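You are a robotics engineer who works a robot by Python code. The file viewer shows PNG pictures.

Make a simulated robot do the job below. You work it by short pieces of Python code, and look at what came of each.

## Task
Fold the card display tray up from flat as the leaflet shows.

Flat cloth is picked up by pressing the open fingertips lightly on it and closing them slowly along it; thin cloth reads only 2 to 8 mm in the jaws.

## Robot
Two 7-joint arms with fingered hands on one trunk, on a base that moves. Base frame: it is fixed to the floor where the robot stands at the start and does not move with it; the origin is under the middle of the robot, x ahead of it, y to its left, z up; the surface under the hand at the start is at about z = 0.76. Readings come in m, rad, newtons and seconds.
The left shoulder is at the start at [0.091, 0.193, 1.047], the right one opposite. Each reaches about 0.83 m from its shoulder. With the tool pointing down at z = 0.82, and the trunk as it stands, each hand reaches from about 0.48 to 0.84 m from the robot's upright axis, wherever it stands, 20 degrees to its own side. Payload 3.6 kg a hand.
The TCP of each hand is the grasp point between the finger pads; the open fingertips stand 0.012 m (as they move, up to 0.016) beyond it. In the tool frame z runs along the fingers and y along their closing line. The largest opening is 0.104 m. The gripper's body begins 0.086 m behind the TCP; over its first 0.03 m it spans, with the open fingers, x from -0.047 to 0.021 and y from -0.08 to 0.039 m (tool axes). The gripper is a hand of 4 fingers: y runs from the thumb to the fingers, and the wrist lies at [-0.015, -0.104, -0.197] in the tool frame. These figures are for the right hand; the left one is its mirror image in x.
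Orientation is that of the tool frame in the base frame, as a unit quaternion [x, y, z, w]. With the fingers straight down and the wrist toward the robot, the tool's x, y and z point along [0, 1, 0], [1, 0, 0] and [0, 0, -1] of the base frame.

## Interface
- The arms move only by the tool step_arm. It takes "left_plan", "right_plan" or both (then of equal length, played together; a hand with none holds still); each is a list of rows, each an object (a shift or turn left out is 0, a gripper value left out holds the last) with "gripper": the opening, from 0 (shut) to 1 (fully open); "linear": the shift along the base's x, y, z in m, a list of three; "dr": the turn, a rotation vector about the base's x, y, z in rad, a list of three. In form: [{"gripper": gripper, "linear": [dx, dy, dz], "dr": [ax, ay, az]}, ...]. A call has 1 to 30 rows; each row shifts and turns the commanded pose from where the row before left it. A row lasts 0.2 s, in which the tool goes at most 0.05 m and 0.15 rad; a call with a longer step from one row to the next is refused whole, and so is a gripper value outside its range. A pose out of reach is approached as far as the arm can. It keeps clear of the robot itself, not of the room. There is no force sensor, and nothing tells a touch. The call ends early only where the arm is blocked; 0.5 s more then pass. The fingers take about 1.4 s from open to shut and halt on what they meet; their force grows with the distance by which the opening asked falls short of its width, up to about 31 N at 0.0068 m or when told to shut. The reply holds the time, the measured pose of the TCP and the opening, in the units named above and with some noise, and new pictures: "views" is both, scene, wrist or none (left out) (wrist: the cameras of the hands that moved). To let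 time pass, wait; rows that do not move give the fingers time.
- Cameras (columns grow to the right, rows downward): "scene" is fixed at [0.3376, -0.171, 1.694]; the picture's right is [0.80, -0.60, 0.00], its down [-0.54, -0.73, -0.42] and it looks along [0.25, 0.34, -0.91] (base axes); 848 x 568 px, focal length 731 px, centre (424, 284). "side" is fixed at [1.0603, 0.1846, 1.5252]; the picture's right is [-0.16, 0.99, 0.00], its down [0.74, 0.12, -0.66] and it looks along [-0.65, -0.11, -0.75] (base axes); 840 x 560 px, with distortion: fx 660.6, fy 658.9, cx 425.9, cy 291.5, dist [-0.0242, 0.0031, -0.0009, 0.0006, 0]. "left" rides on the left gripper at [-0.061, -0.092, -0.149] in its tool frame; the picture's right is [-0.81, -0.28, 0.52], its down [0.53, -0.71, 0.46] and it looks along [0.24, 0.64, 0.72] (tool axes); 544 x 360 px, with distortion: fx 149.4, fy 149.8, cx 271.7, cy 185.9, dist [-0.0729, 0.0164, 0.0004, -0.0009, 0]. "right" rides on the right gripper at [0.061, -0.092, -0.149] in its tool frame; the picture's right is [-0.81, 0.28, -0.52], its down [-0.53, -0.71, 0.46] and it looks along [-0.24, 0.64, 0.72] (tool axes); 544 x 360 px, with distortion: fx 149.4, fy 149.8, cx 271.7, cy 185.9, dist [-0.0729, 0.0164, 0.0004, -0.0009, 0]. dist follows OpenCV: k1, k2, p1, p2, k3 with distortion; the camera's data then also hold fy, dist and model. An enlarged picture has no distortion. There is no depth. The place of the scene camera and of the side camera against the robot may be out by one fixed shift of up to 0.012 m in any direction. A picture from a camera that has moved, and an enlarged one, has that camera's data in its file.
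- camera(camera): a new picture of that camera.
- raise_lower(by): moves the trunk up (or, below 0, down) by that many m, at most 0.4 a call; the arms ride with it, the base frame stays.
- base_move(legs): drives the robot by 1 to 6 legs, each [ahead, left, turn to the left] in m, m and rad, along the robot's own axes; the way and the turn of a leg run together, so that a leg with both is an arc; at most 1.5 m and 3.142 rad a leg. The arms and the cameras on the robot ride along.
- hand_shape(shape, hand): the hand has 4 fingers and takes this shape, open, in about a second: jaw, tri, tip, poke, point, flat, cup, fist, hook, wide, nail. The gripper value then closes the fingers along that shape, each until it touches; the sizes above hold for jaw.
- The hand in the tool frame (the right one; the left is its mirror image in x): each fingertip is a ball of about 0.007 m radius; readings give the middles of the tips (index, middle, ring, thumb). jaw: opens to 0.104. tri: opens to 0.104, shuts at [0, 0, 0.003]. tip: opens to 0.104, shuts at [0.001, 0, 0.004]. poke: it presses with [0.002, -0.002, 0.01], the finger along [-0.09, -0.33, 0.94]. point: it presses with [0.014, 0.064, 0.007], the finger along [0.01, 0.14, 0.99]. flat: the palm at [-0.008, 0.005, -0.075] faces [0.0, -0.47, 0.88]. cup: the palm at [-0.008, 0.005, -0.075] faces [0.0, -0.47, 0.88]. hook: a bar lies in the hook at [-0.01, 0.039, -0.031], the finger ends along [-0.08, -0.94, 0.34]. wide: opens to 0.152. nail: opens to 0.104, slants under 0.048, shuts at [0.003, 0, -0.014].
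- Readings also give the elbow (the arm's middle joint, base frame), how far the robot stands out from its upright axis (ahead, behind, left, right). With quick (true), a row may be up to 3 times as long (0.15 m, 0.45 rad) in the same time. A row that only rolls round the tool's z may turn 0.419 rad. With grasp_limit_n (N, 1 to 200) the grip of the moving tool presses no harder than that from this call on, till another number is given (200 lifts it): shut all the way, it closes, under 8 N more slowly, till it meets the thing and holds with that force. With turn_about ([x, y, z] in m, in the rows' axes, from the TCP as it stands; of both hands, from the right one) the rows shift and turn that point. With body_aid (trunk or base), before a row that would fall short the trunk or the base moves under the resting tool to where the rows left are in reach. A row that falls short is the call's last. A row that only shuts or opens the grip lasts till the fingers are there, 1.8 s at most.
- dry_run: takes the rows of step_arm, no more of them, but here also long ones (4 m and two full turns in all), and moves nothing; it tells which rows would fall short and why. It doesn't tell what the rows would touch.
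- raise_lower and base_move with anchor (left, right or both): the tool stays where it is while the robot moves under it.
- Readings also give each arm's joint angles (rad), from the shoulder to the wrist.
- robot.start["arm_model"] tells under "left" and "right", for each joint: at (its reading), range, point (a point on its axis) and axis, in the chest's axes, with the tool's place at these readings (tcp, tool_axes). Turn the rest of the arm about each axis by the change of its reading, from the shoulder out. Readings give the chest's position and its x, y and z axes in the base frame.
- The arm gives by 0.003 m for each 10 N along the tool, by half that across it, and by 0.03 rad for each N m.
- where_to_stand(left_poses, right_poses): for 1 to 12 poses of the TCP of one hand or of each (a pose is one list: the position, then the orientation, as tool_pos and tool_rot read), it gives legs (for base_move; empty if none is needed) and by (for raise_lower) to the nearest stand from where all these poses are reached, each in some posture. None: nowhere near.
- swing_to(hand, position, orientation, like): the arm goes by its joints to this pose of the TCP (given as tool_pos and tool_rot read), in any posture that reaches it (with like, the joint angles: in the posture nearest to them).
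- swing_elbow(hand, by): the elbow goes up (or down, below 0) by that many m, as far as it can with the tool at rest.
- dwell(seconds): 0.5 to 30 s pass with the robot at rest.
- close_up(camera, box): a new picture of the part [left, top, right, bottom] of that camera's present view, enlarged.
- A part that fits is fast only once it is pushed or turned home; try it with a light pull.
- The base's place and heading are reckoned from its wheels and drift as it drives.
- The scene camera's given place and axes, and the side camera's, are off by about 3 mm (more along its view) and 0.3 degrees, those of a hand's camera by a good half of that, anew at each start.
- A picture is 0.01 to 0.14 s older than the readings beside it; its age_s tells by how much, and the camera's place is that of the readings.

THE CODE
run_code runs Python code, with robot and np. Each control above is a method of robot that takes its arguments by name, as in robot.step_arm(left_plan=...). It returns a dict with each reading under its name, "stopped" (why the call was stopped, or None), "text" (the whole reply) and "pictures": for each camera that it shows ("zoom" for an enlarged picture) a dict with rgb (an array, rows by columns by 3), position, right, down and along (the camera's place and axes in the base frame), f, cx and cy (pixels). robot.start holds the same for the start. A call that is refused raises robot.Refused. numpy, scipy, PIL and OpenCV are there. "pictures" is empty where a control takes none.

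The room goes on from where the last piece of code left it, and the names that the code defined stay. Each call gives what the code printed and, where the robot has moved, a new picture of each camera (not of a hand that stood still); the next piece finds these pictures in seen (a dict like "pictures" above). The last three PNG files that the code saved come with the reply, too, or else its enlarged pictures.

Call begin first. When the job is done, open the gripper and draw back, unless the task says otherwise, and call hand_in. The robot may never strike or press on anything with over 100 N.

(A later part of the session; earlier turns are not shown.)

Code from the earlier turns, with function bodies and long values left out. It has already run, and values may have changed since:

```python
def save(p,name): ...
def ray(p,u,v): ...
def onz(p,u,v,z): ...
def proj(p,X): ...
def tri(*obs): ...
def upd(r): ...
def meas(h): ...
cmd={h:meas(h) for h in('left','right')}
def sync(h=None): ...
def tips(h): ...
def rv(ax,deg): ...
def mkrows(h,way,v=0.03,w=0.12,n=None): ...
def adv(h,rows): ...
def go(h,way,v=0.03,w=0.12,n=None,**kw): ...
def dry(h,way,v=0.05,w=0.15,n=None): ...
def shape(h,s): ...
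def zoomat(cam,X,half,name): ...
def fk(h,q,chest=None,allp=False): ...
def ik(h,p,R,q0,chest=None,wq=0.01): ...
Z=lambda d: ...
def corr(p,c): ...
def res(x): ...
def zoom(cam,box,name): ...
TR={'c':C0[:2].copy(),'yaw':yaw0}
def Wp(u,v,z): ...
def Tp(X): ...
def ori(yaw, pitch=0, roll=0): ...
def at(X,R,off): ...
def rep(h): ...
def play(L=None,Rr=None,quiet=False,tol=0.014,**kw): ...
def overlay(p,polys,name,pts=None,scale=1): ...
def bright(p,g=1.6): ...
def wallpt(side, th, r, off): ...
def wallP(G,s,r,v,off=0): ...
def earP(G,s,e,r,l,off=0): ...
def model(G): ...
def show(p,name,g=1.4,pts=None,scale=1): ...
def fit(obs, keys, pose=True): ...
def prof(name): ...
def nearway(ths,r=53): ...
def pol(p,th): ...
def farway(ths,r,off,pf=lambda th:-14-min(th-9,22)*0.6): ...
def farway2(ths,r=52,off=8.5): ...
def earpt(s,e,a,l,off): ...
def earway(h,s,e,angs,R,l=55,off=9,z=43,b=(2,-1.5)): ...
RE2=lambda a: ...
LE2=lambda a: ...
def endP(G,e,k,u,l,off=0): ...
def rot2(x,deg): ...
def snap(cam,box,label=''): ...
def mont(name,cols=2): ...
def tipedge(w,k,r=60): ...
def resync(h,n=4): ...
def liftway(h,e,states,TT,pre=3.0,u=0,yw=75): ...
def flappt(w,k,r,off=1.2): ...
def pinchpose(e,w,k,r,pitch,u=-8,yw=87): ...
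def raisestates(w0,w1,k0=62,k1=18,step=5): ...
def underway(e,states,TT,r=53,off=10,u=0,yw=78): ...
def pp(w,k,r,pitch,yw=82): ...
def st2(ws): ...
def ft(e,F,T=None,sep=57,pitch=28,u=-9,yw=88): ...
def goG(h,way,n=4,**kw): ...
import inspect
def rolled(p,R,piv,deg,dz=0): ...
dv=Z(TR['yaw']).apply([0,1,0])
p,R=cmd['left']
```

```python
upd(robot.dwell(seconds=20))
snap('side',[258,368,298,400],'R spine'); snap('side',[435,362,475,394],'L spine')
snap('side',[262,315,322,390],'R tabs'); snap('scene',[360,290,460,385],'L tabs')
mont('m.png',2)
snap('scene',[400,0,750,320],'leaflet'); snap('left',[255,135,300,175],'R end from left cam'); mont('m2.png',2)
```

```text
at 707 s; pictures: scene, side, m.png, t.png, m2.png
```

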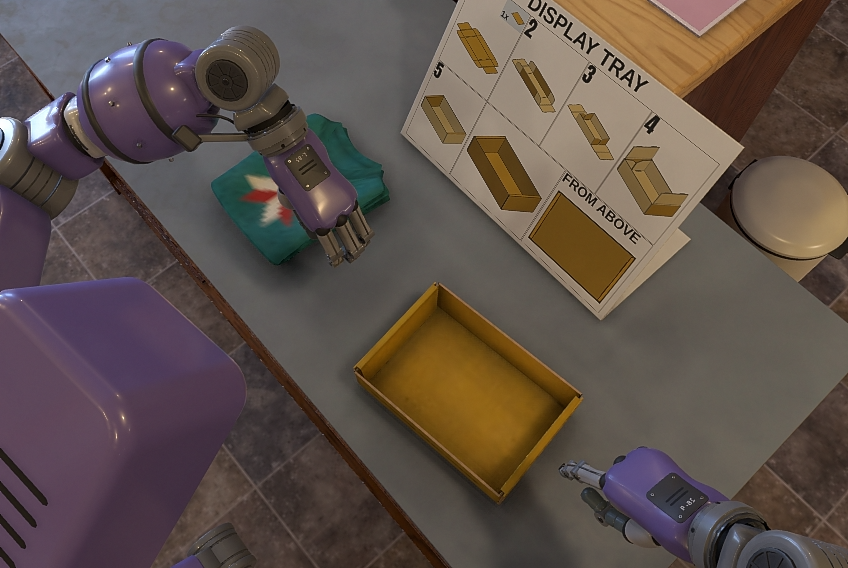

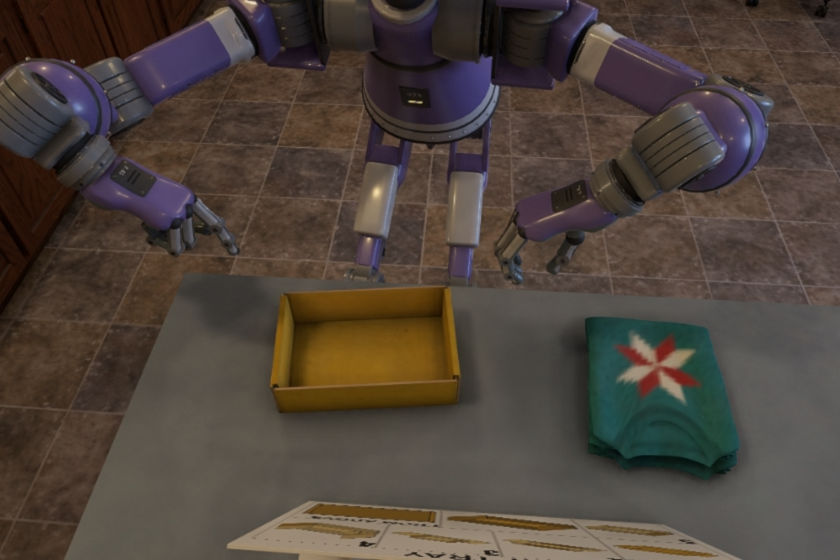

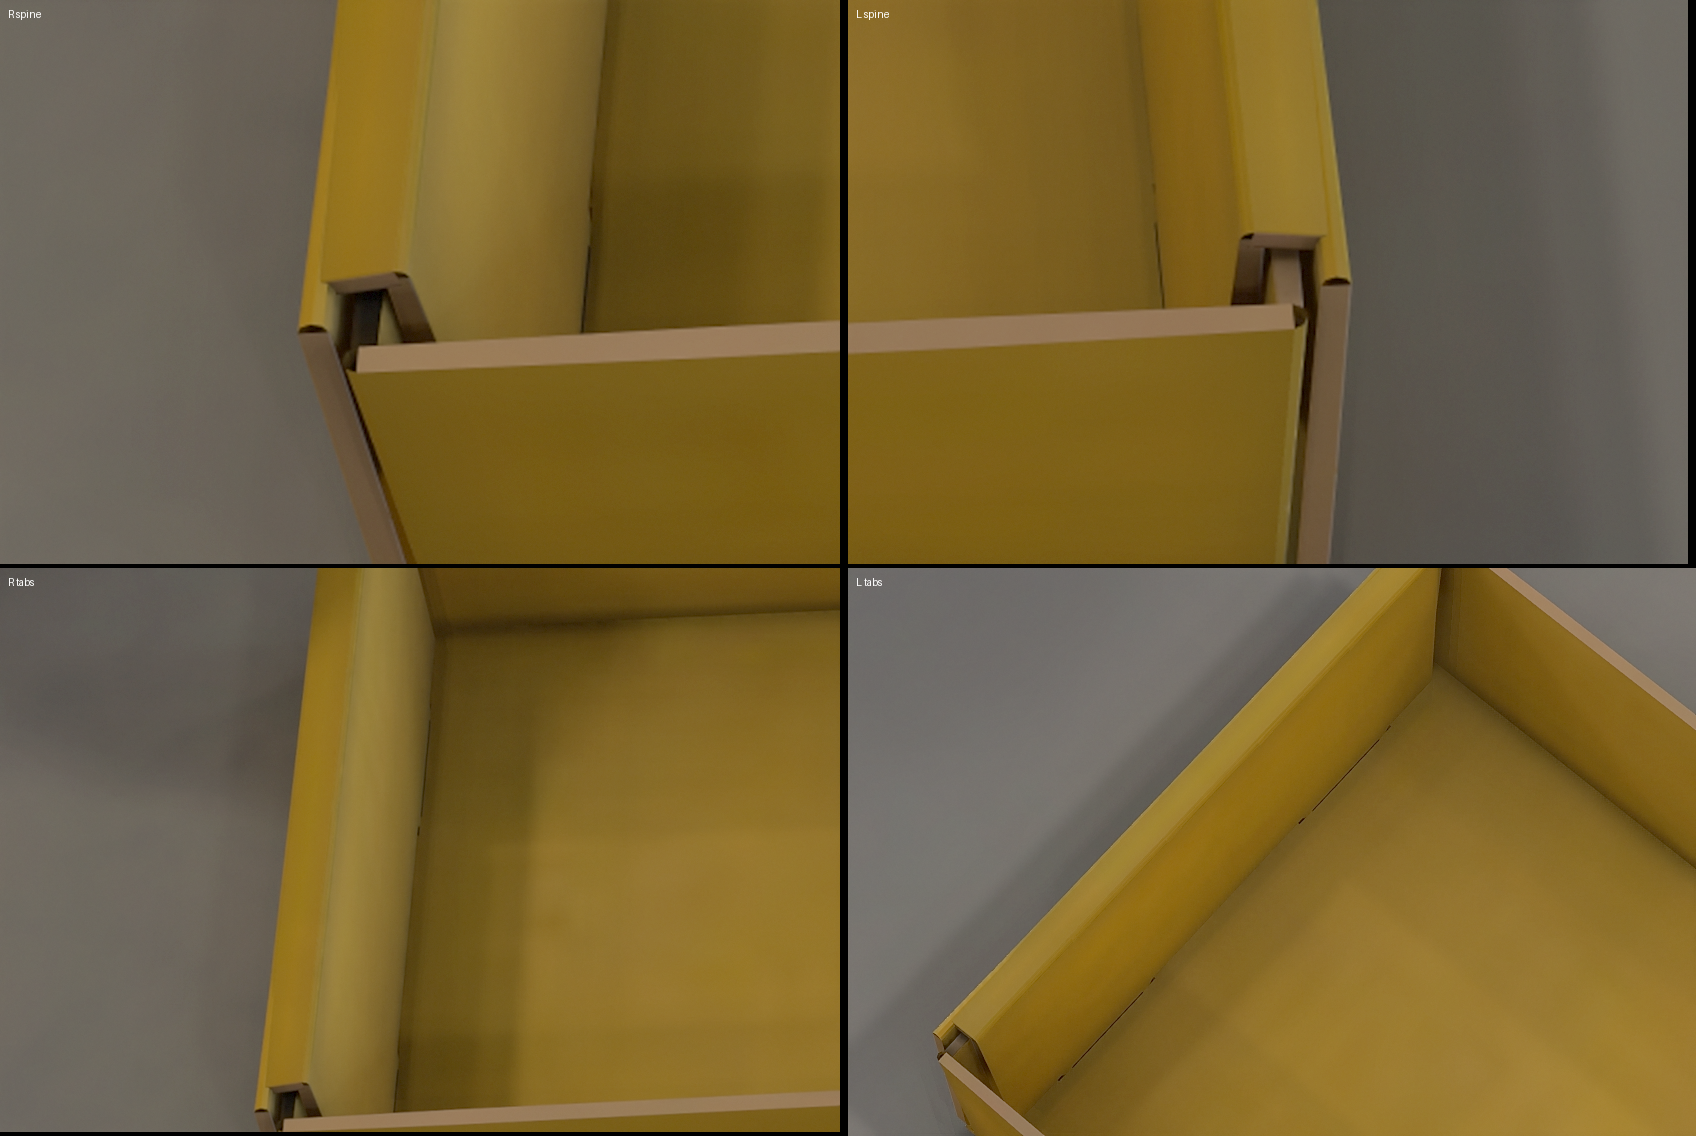

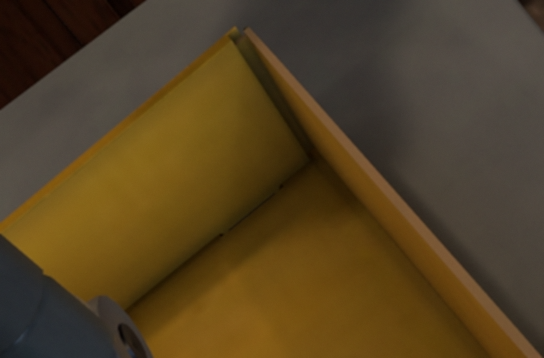

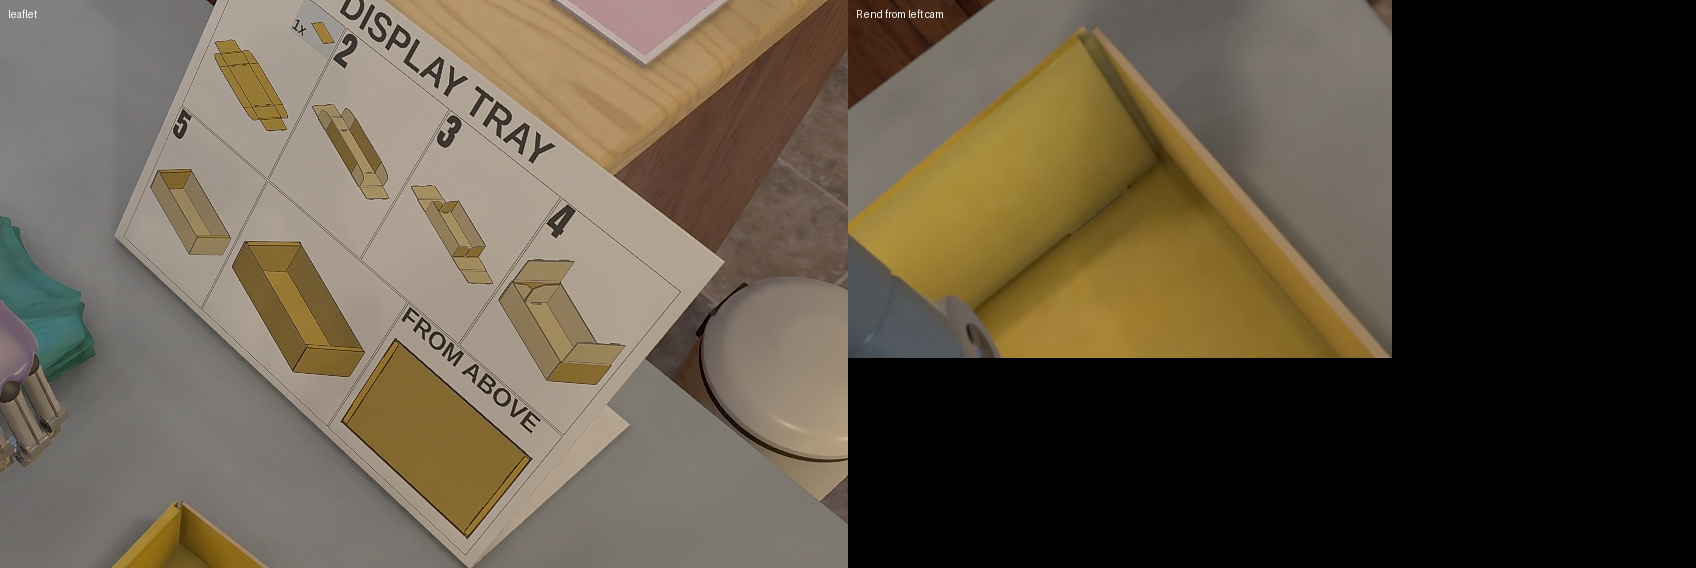

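```python
za=snap('scene',[480,472,528,504],'R near'); zb=snap('scene',[555,383,603,415],'R far')
zc=snap('side',[258,368,298,400],'R far'); zd=snap('side',[265,280,305,312],'R near')
mont('m.png',2); print(za['rgb'].shape,zc['rgb'].shape); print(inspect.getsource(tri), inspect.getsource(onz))
```

```text
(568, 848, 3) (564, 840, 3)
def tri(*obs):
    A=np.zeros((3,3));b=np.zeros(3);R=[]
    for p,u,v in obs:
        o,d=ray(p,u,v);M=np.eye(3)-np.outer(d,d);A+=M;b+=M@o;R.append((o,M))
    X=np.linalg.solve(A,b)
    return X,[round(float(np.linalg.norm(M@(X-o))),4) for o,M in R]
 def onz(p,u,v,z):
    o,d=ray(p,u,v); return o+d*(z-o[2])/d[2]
at 707 s; pictures: t.png, m.png
```

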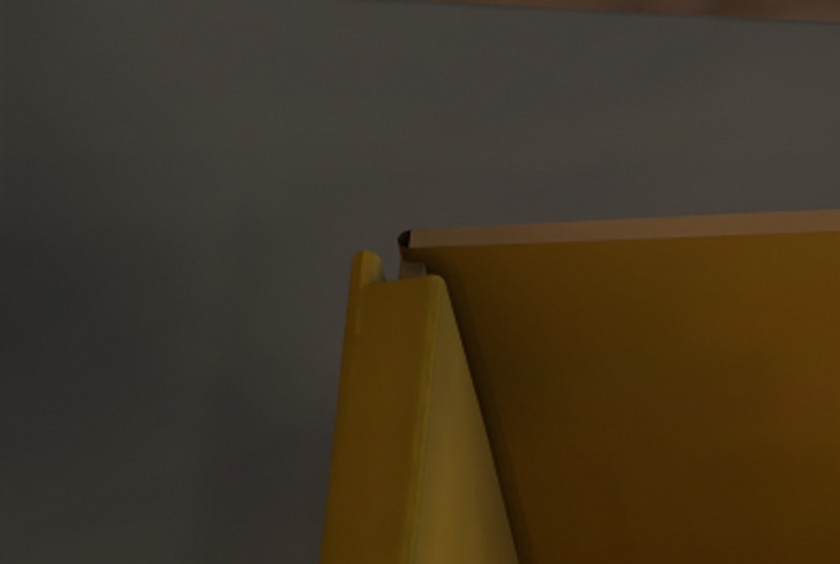

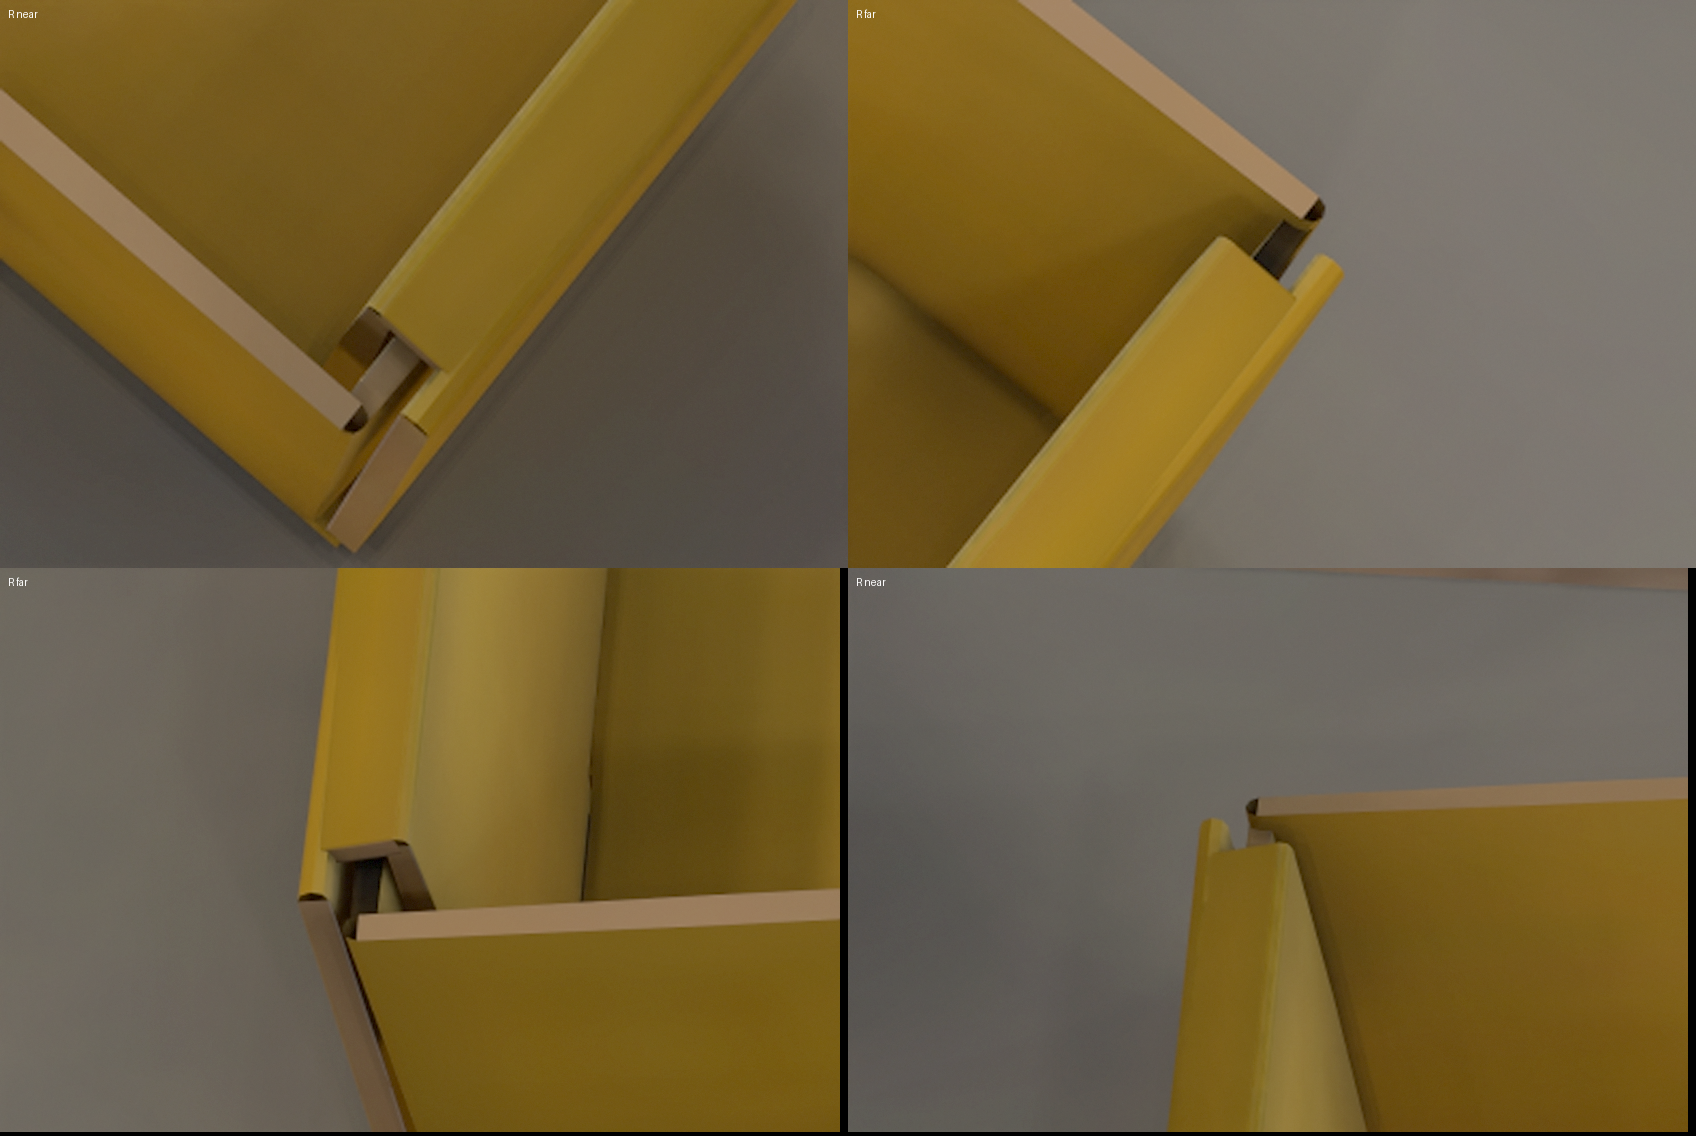

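```python
A1,e1=tri((za,381,311),(zd,429,275)); B1,e2=tri((zb,380,240),(zc,394,272))
A2,e3=tri((za,444,370),(zd,366,284)); B2,e4=tri((zb,447,298),(zc,323,283))
print([Tp(x) for x in (A1,B1,A2,B2)],e1,e2,e3,e4)
d=B1-A1; yaw=np.degrees(np.arctan2(d[1],d[0])); print('yaw',yaw,'len',np.linalg.norm(d))
TR_old=dict(TR)
TR['yaw']=yaw; TR['c']=((A1+B1)/2+Z(yaw).apply([0,0.1125,0]))[:2]; print(TR)
dv=Z(TR['yaw']).apply([0,1,0])
print([Tp(x) for x in (A1,B1,A2,B2)])
RP=ori(78,0); PC=np.array([0.0139,0.0632,-0.0007])
way=[at(Wp(0,-113.5,130),RP,PC),at(Wp(0,-113.5,82),RP,PC)]
print(dry('right',way+[at(Wp(0,-113.5,60),RP,PC)],n=1))
go('right',way,v=.012); resync('right'); print(Tp(tips('right')[0]))
snap('scene',[510,415,582,463],'scene'); snap('side',[255,310,315,360],'side'); mont('m.png',2)
```

```text
[array([ -44.8, -119.1,   64.9]), array([ 100.9, -100. ,   64.7]), array([ -44.1, -125. ,   63.9]), array([ 101.7, -106.2,   63.6])] [0.0004, 0.0004] [0.0004, 0.0004] [0.0003, 0.0003] [0.0002, 0.0002]
yaw 12.604843314053467 len 0.14694830832380906
{'c': array([0.5459, 0.0213]), 'yaw': np.float64(12.604843314053467)}
[array([ -73.5, -112.5,   64.9]), array([  73.5, -112.5,   64.7]), array([ -73.6, -118.4,   63.9]), array([  73.5, -118.8,   63.6])]
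every row is in reach
right fingertips at the last pose, as now bent (base frame): [[0.572, -0.091, 0.821], [0.596, -0.16, 0.878], [0.611, -0.163, 0.884], [0.567, -0.122, 0.848]]
right T [   0.6 -176.9   80.7] err mm [ 0.1  1.3 -0.6] rot err [-0.2  0.1  0.1] w 0.0958 q [1.785, 0.623, -0.852, 1.29, 1.67, -1.583, -1.014]
resync right [[0.1, 1.3, -0.2], [0.1, 1.3, -0.1], [0.1, 1.3, -0.1], [0.1, 1.3, -0.2]]
[   0.5 -113.3   80.4]
at 711 s; pictures: scene, right, side, t.png, m.png
```

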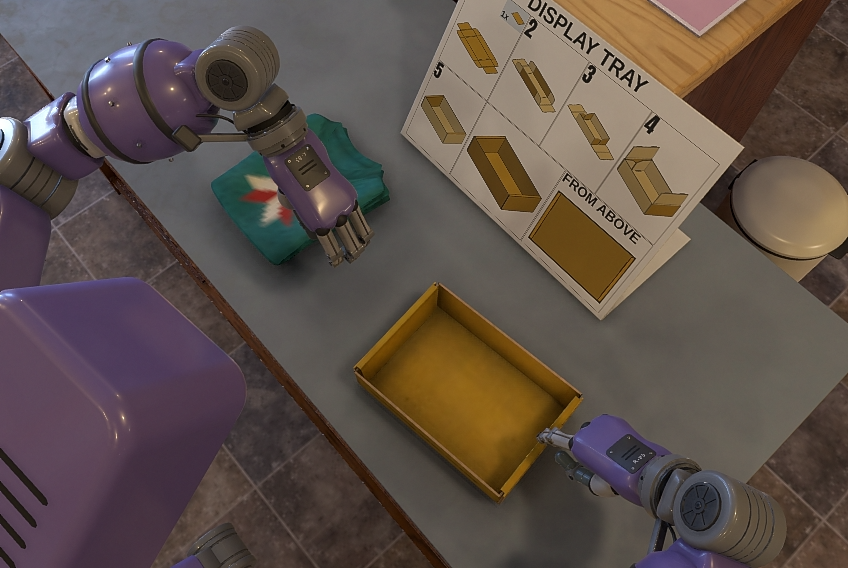

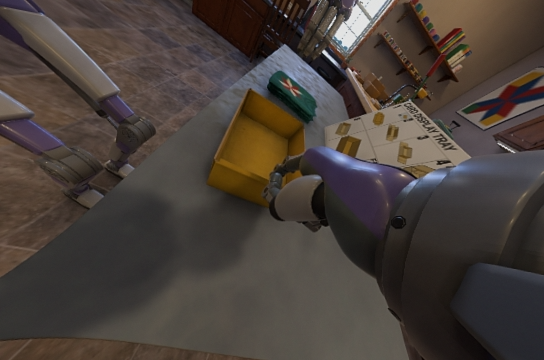

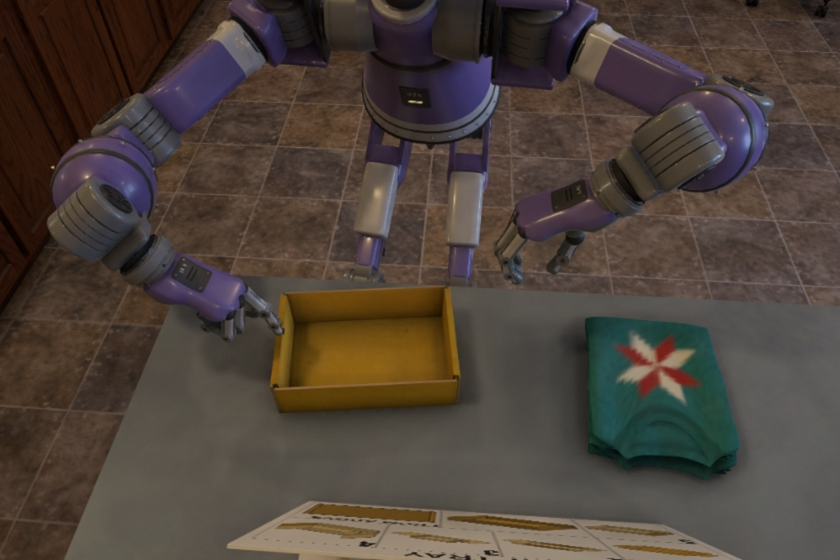

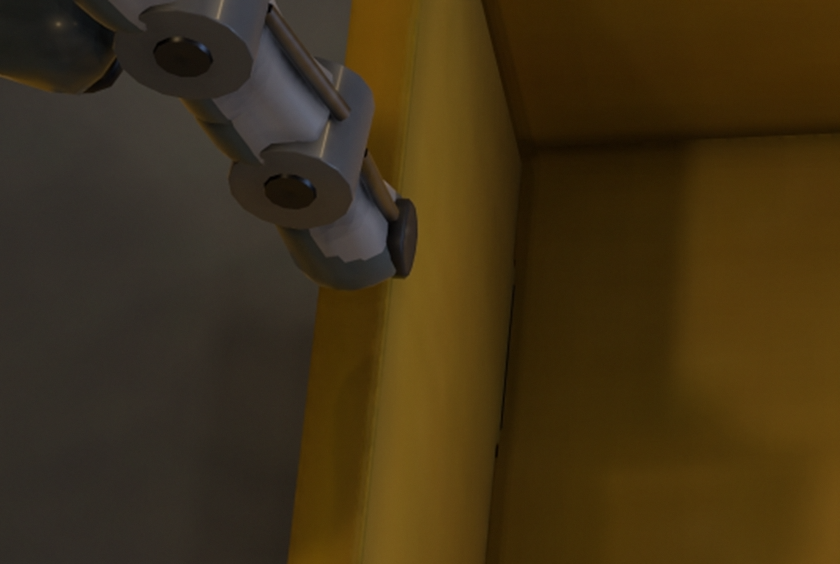

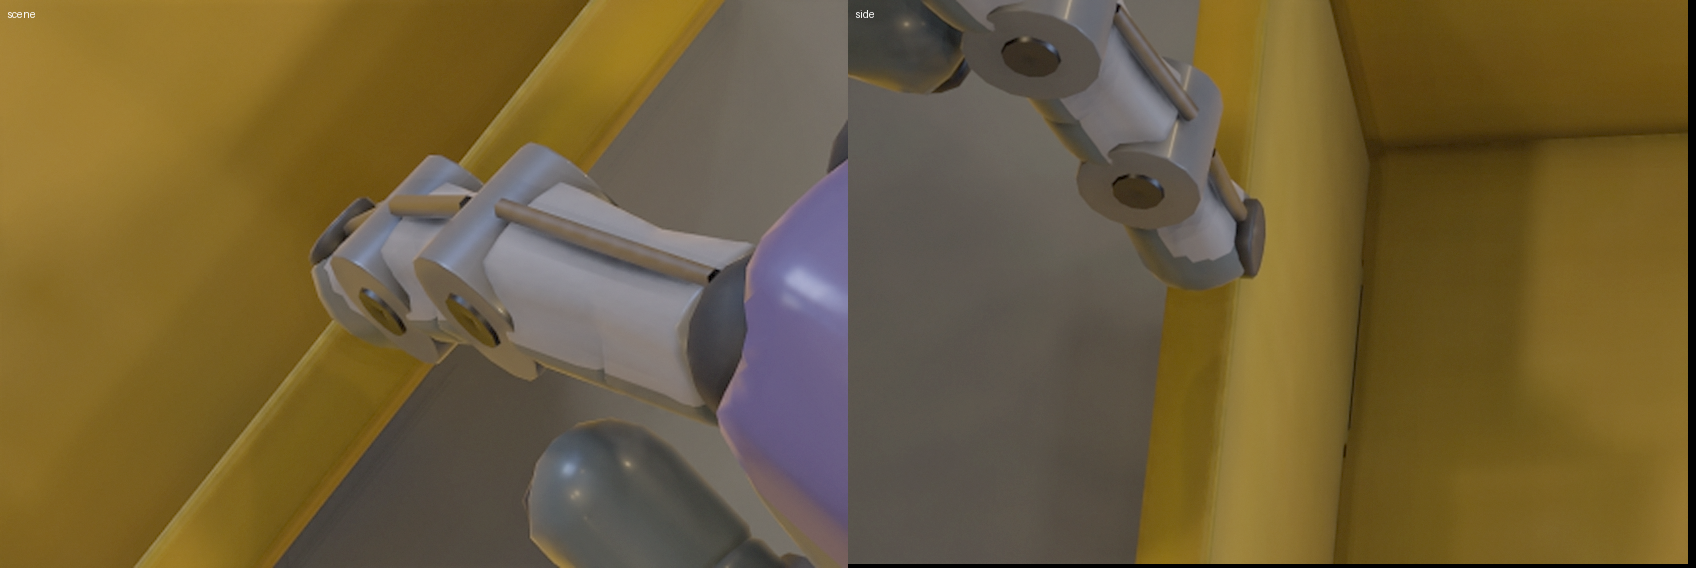

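```python
snap('side',[258,368,298,400],'before')
go('right',[at(Wp(0,-114,73),RP,PC)],v=.002); print(Tp(tips('right')[0]))
go('right',[at(Wp(0,-115.2,67),RP,PC)],v=.001); upd(robot.dwell(seconds=0.5)); rep('right'); print(Tp(tips('right')[0]))
snap('side',[258,368,298,400],'5mm'); snap('scene',[510,415,582,463],'scene'); snap('side',[255,310,315,360],'side'); mont('m.png',2)
```

```text
right T [   0.2 -180.4   72.3] err mm [-0.2 -1.7  0. ] rot err [-0.1 -0.   0.1] w 0.0001 q [1.768, 0.628, -0.85, 1.288, 1.665, -1.573, -1.031]
[   0.1 -116.8   71.6]
right T [  -0.1 -180.6   69.8] err mm [-0.5 -0.7  3.5] rot err [ 0.6 -0.1  0.2] w 0.0001 q [1.759, 0.627, -0.846, 1.281, 1.67, -1.567, -1.044]
right T [  -0.  -180.6   69.7] err mm [-0.5 -0.6  3.4] rot err [0.7 0.  0.2] w 0.0001 q [1.759, 0.627, -0.846, 1.281, 1.672, -1.567, -1.045]
[  -0.5 -115.6   70.5]
at 715 s; pictures: scene, right, side, t.png, m.png
```

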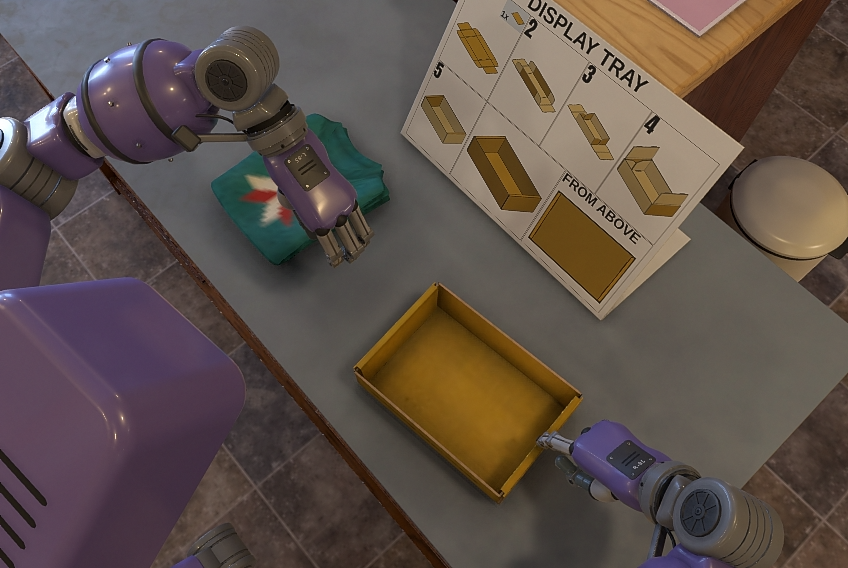

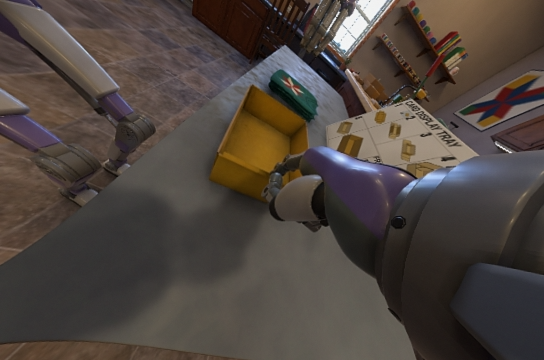

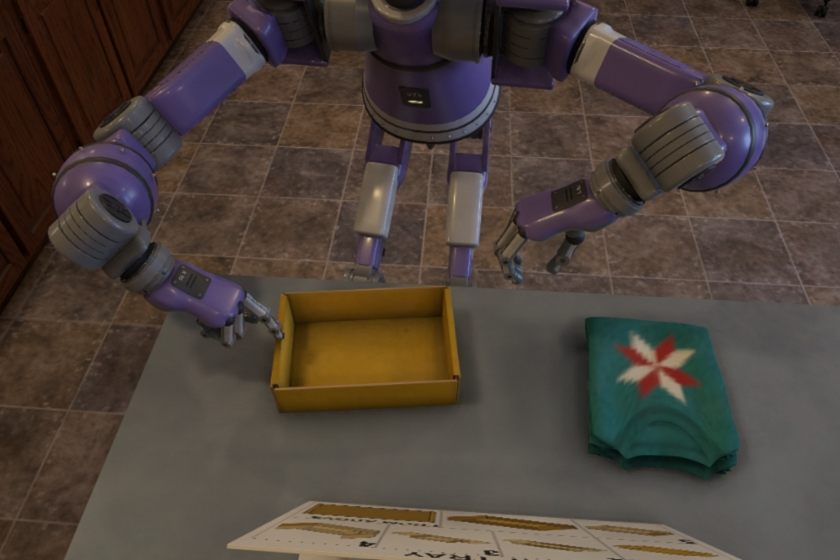

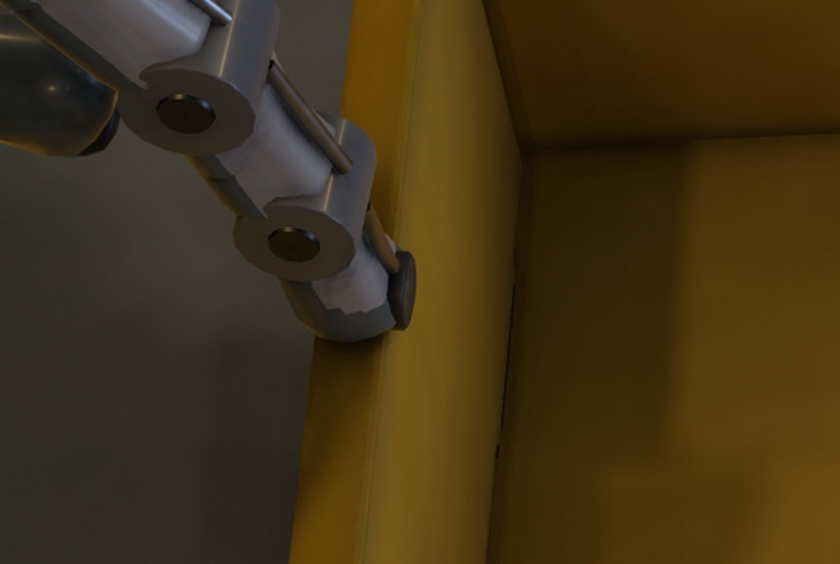

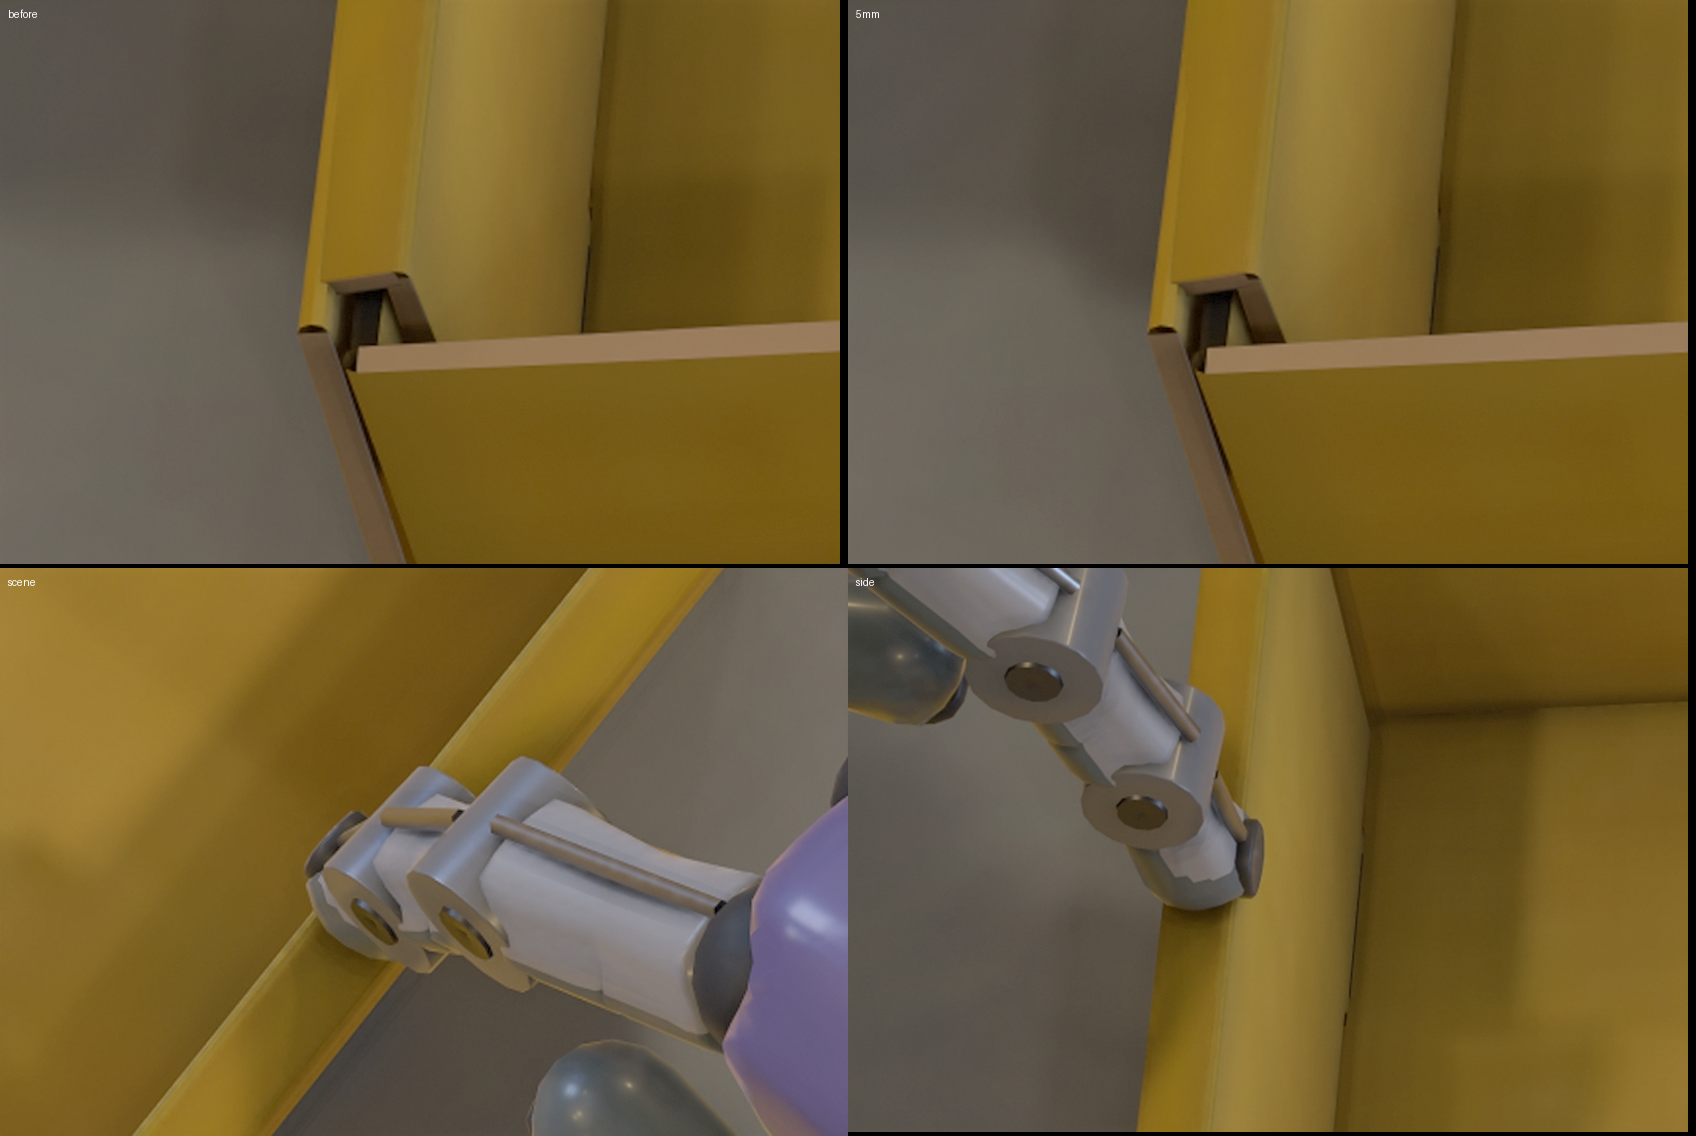

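```python
go('right',[at(Wp(0,-114,76),RP,PC),at(Wp(0,-111.3,75),RP,PC),at(Wp(0,-111.3,72),RP,PC)],v=.002); print(Tp(tips('right')[0]))
for z,v in ((66,-112.2),(61.5,-113.0)):
    go('right',[at(Wp(0,v,z),RP,PC)],v=.001); upd(robot.dwell(seconds=0.5)); rep('right'); print(Tp(tips('right')[0]))
    snap('side',[258,368,298,400],'z%.0f'%z); snap('side',[255,310,315,360],'side')
mont('m.png',2)
```

```text
right T [   0.4 -178.1   72.9] err mm [-0.  -2.1  1.6] rot err [-0.1 -0.1  0.1] w 0.0959 q [1.773, 0.63, -0.871, 1.29, 1.676, -1.559, -1.03]
[  -0.9 -114.9   72.1]
right T [   0.3 -179.9   70. ] err mm [-0.1 -3.   4.7] rot err [ 0.7 -0.1  0.2] w 0.0003 q [1.761, 0.632, -0.864, 1.283, 1.682, -1.552, -1.045]
right T [   0.3 -179.9   70.1] err mm [-0.1 -3.   4.8] rot err [ 0.8 -0.1  0.2] w 0.0003 q [1.761, 0.632, -0.862, 1.283, 1.682, -1.552, -1.045]
[   0.1 -114.1   71.7]
right T [  -0.3 -178.5   66.7] err mm [-0.8 -0.8  5.9] rot err [ 1.1 -0.1  0.1] w 0.0959 q [1.752, 0.634, -0.859, 1.283, 1.686, -1.546, -1.051]
right T [  -0.3 -178.9   66.8] err mm [-0.7 -1.2  6. ] rot err [ 1.4 -0.1  0.1] w 0.0 q [1.751, 0.634, -0.857, 1.281, 1.688, -1.546, -1.052]
[  -1.3 -113.3   69.3]
at 721 s; pictures: scene, right, side, t.png, m.png
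```

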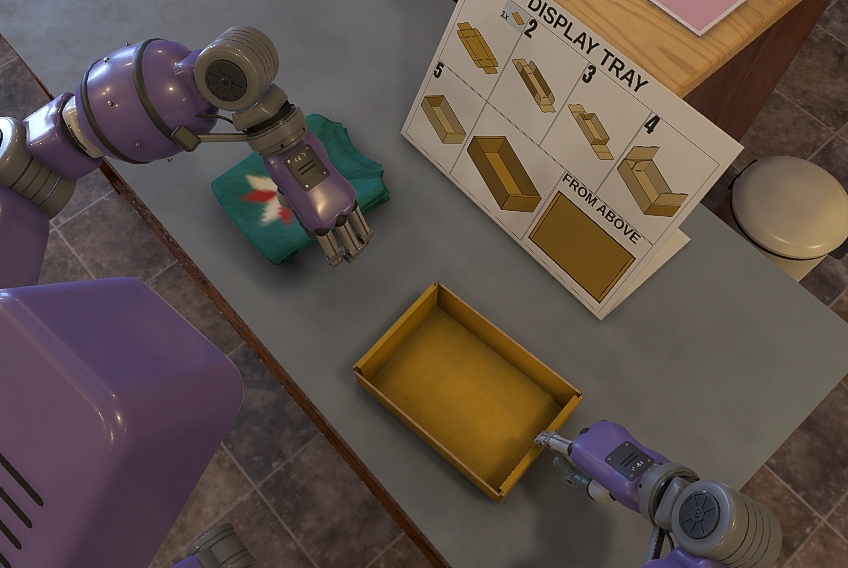

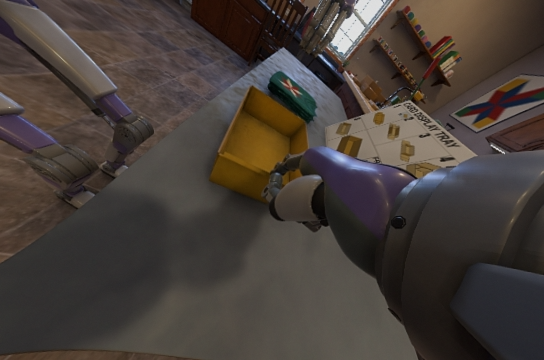

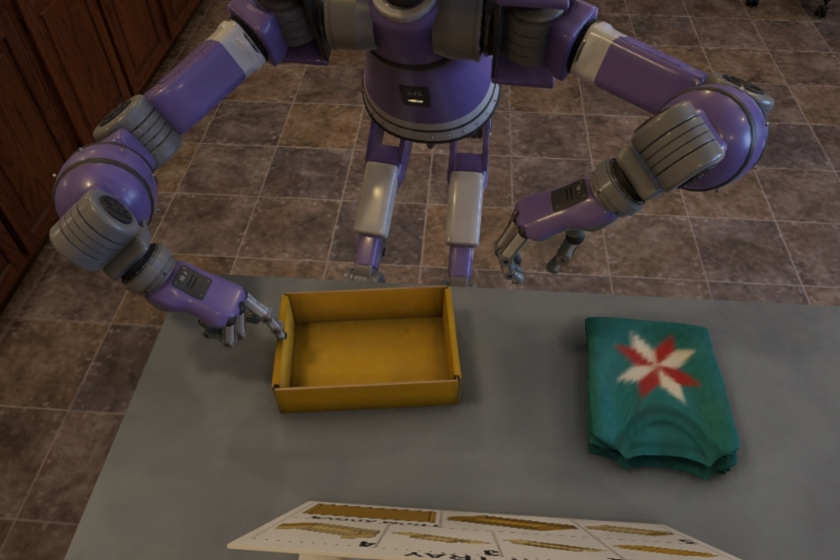

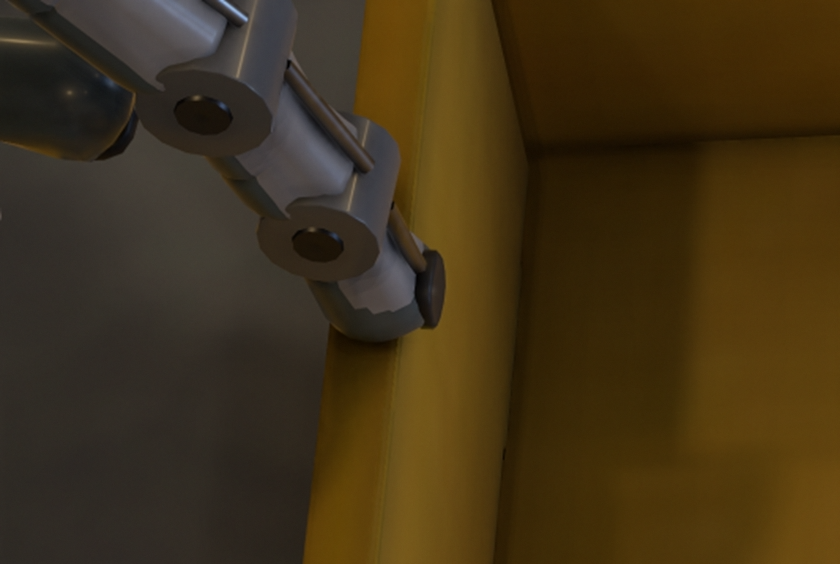

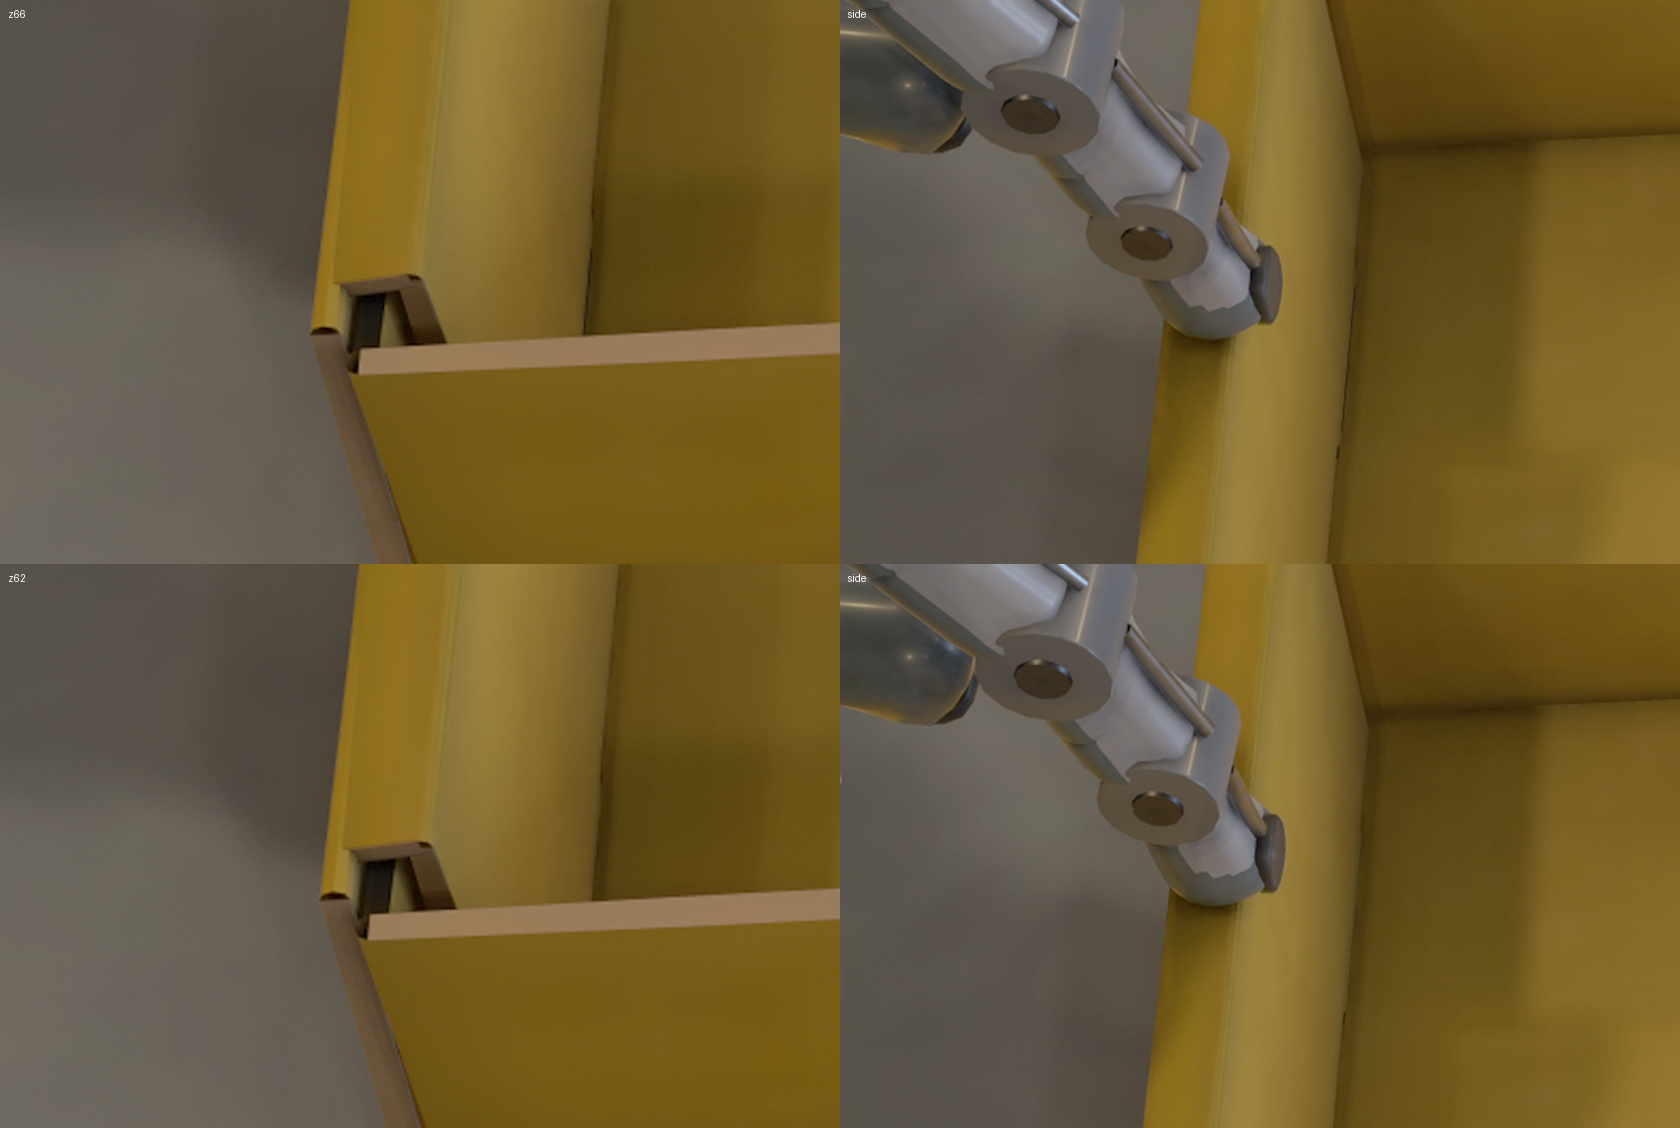

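```python
go('right',[at(Wp(0,-111,73),RP,PC)],v=.001); go('right',[at(Wp(0,-112,100),RP,PC)],v=.005); upd(robot.dwell(seconds=3))
snap('side',[258,368,298,400],'released'); snap('side',[262,315,322,390],'R tabs'); snap('side',[435,362,475,394],'L spine'); snap('scene',[360,290,460,385],'L tabs'); mont('m.png',2)
```

```text
right T [   0.4 -178.4   74.2] err mm [-0.1 -2.7  1.9] rot err [-0.  -0.   0.1] w 0.0959 q [1.77, 0.628, -0.864, 1.29, 1.672, -1.562, -1.03]
right T [   0.3 -178.4   99.4] err mm [-0.2 -1.7  0.1] rot err [ 0.  -0.1  0.1] w 0.0959 q [1.817, 0.625, -0.85, 1.29, 1.684, -1.607, -0.997]
at 729 s; pictures: scene, right, side, t.png, m.png
```

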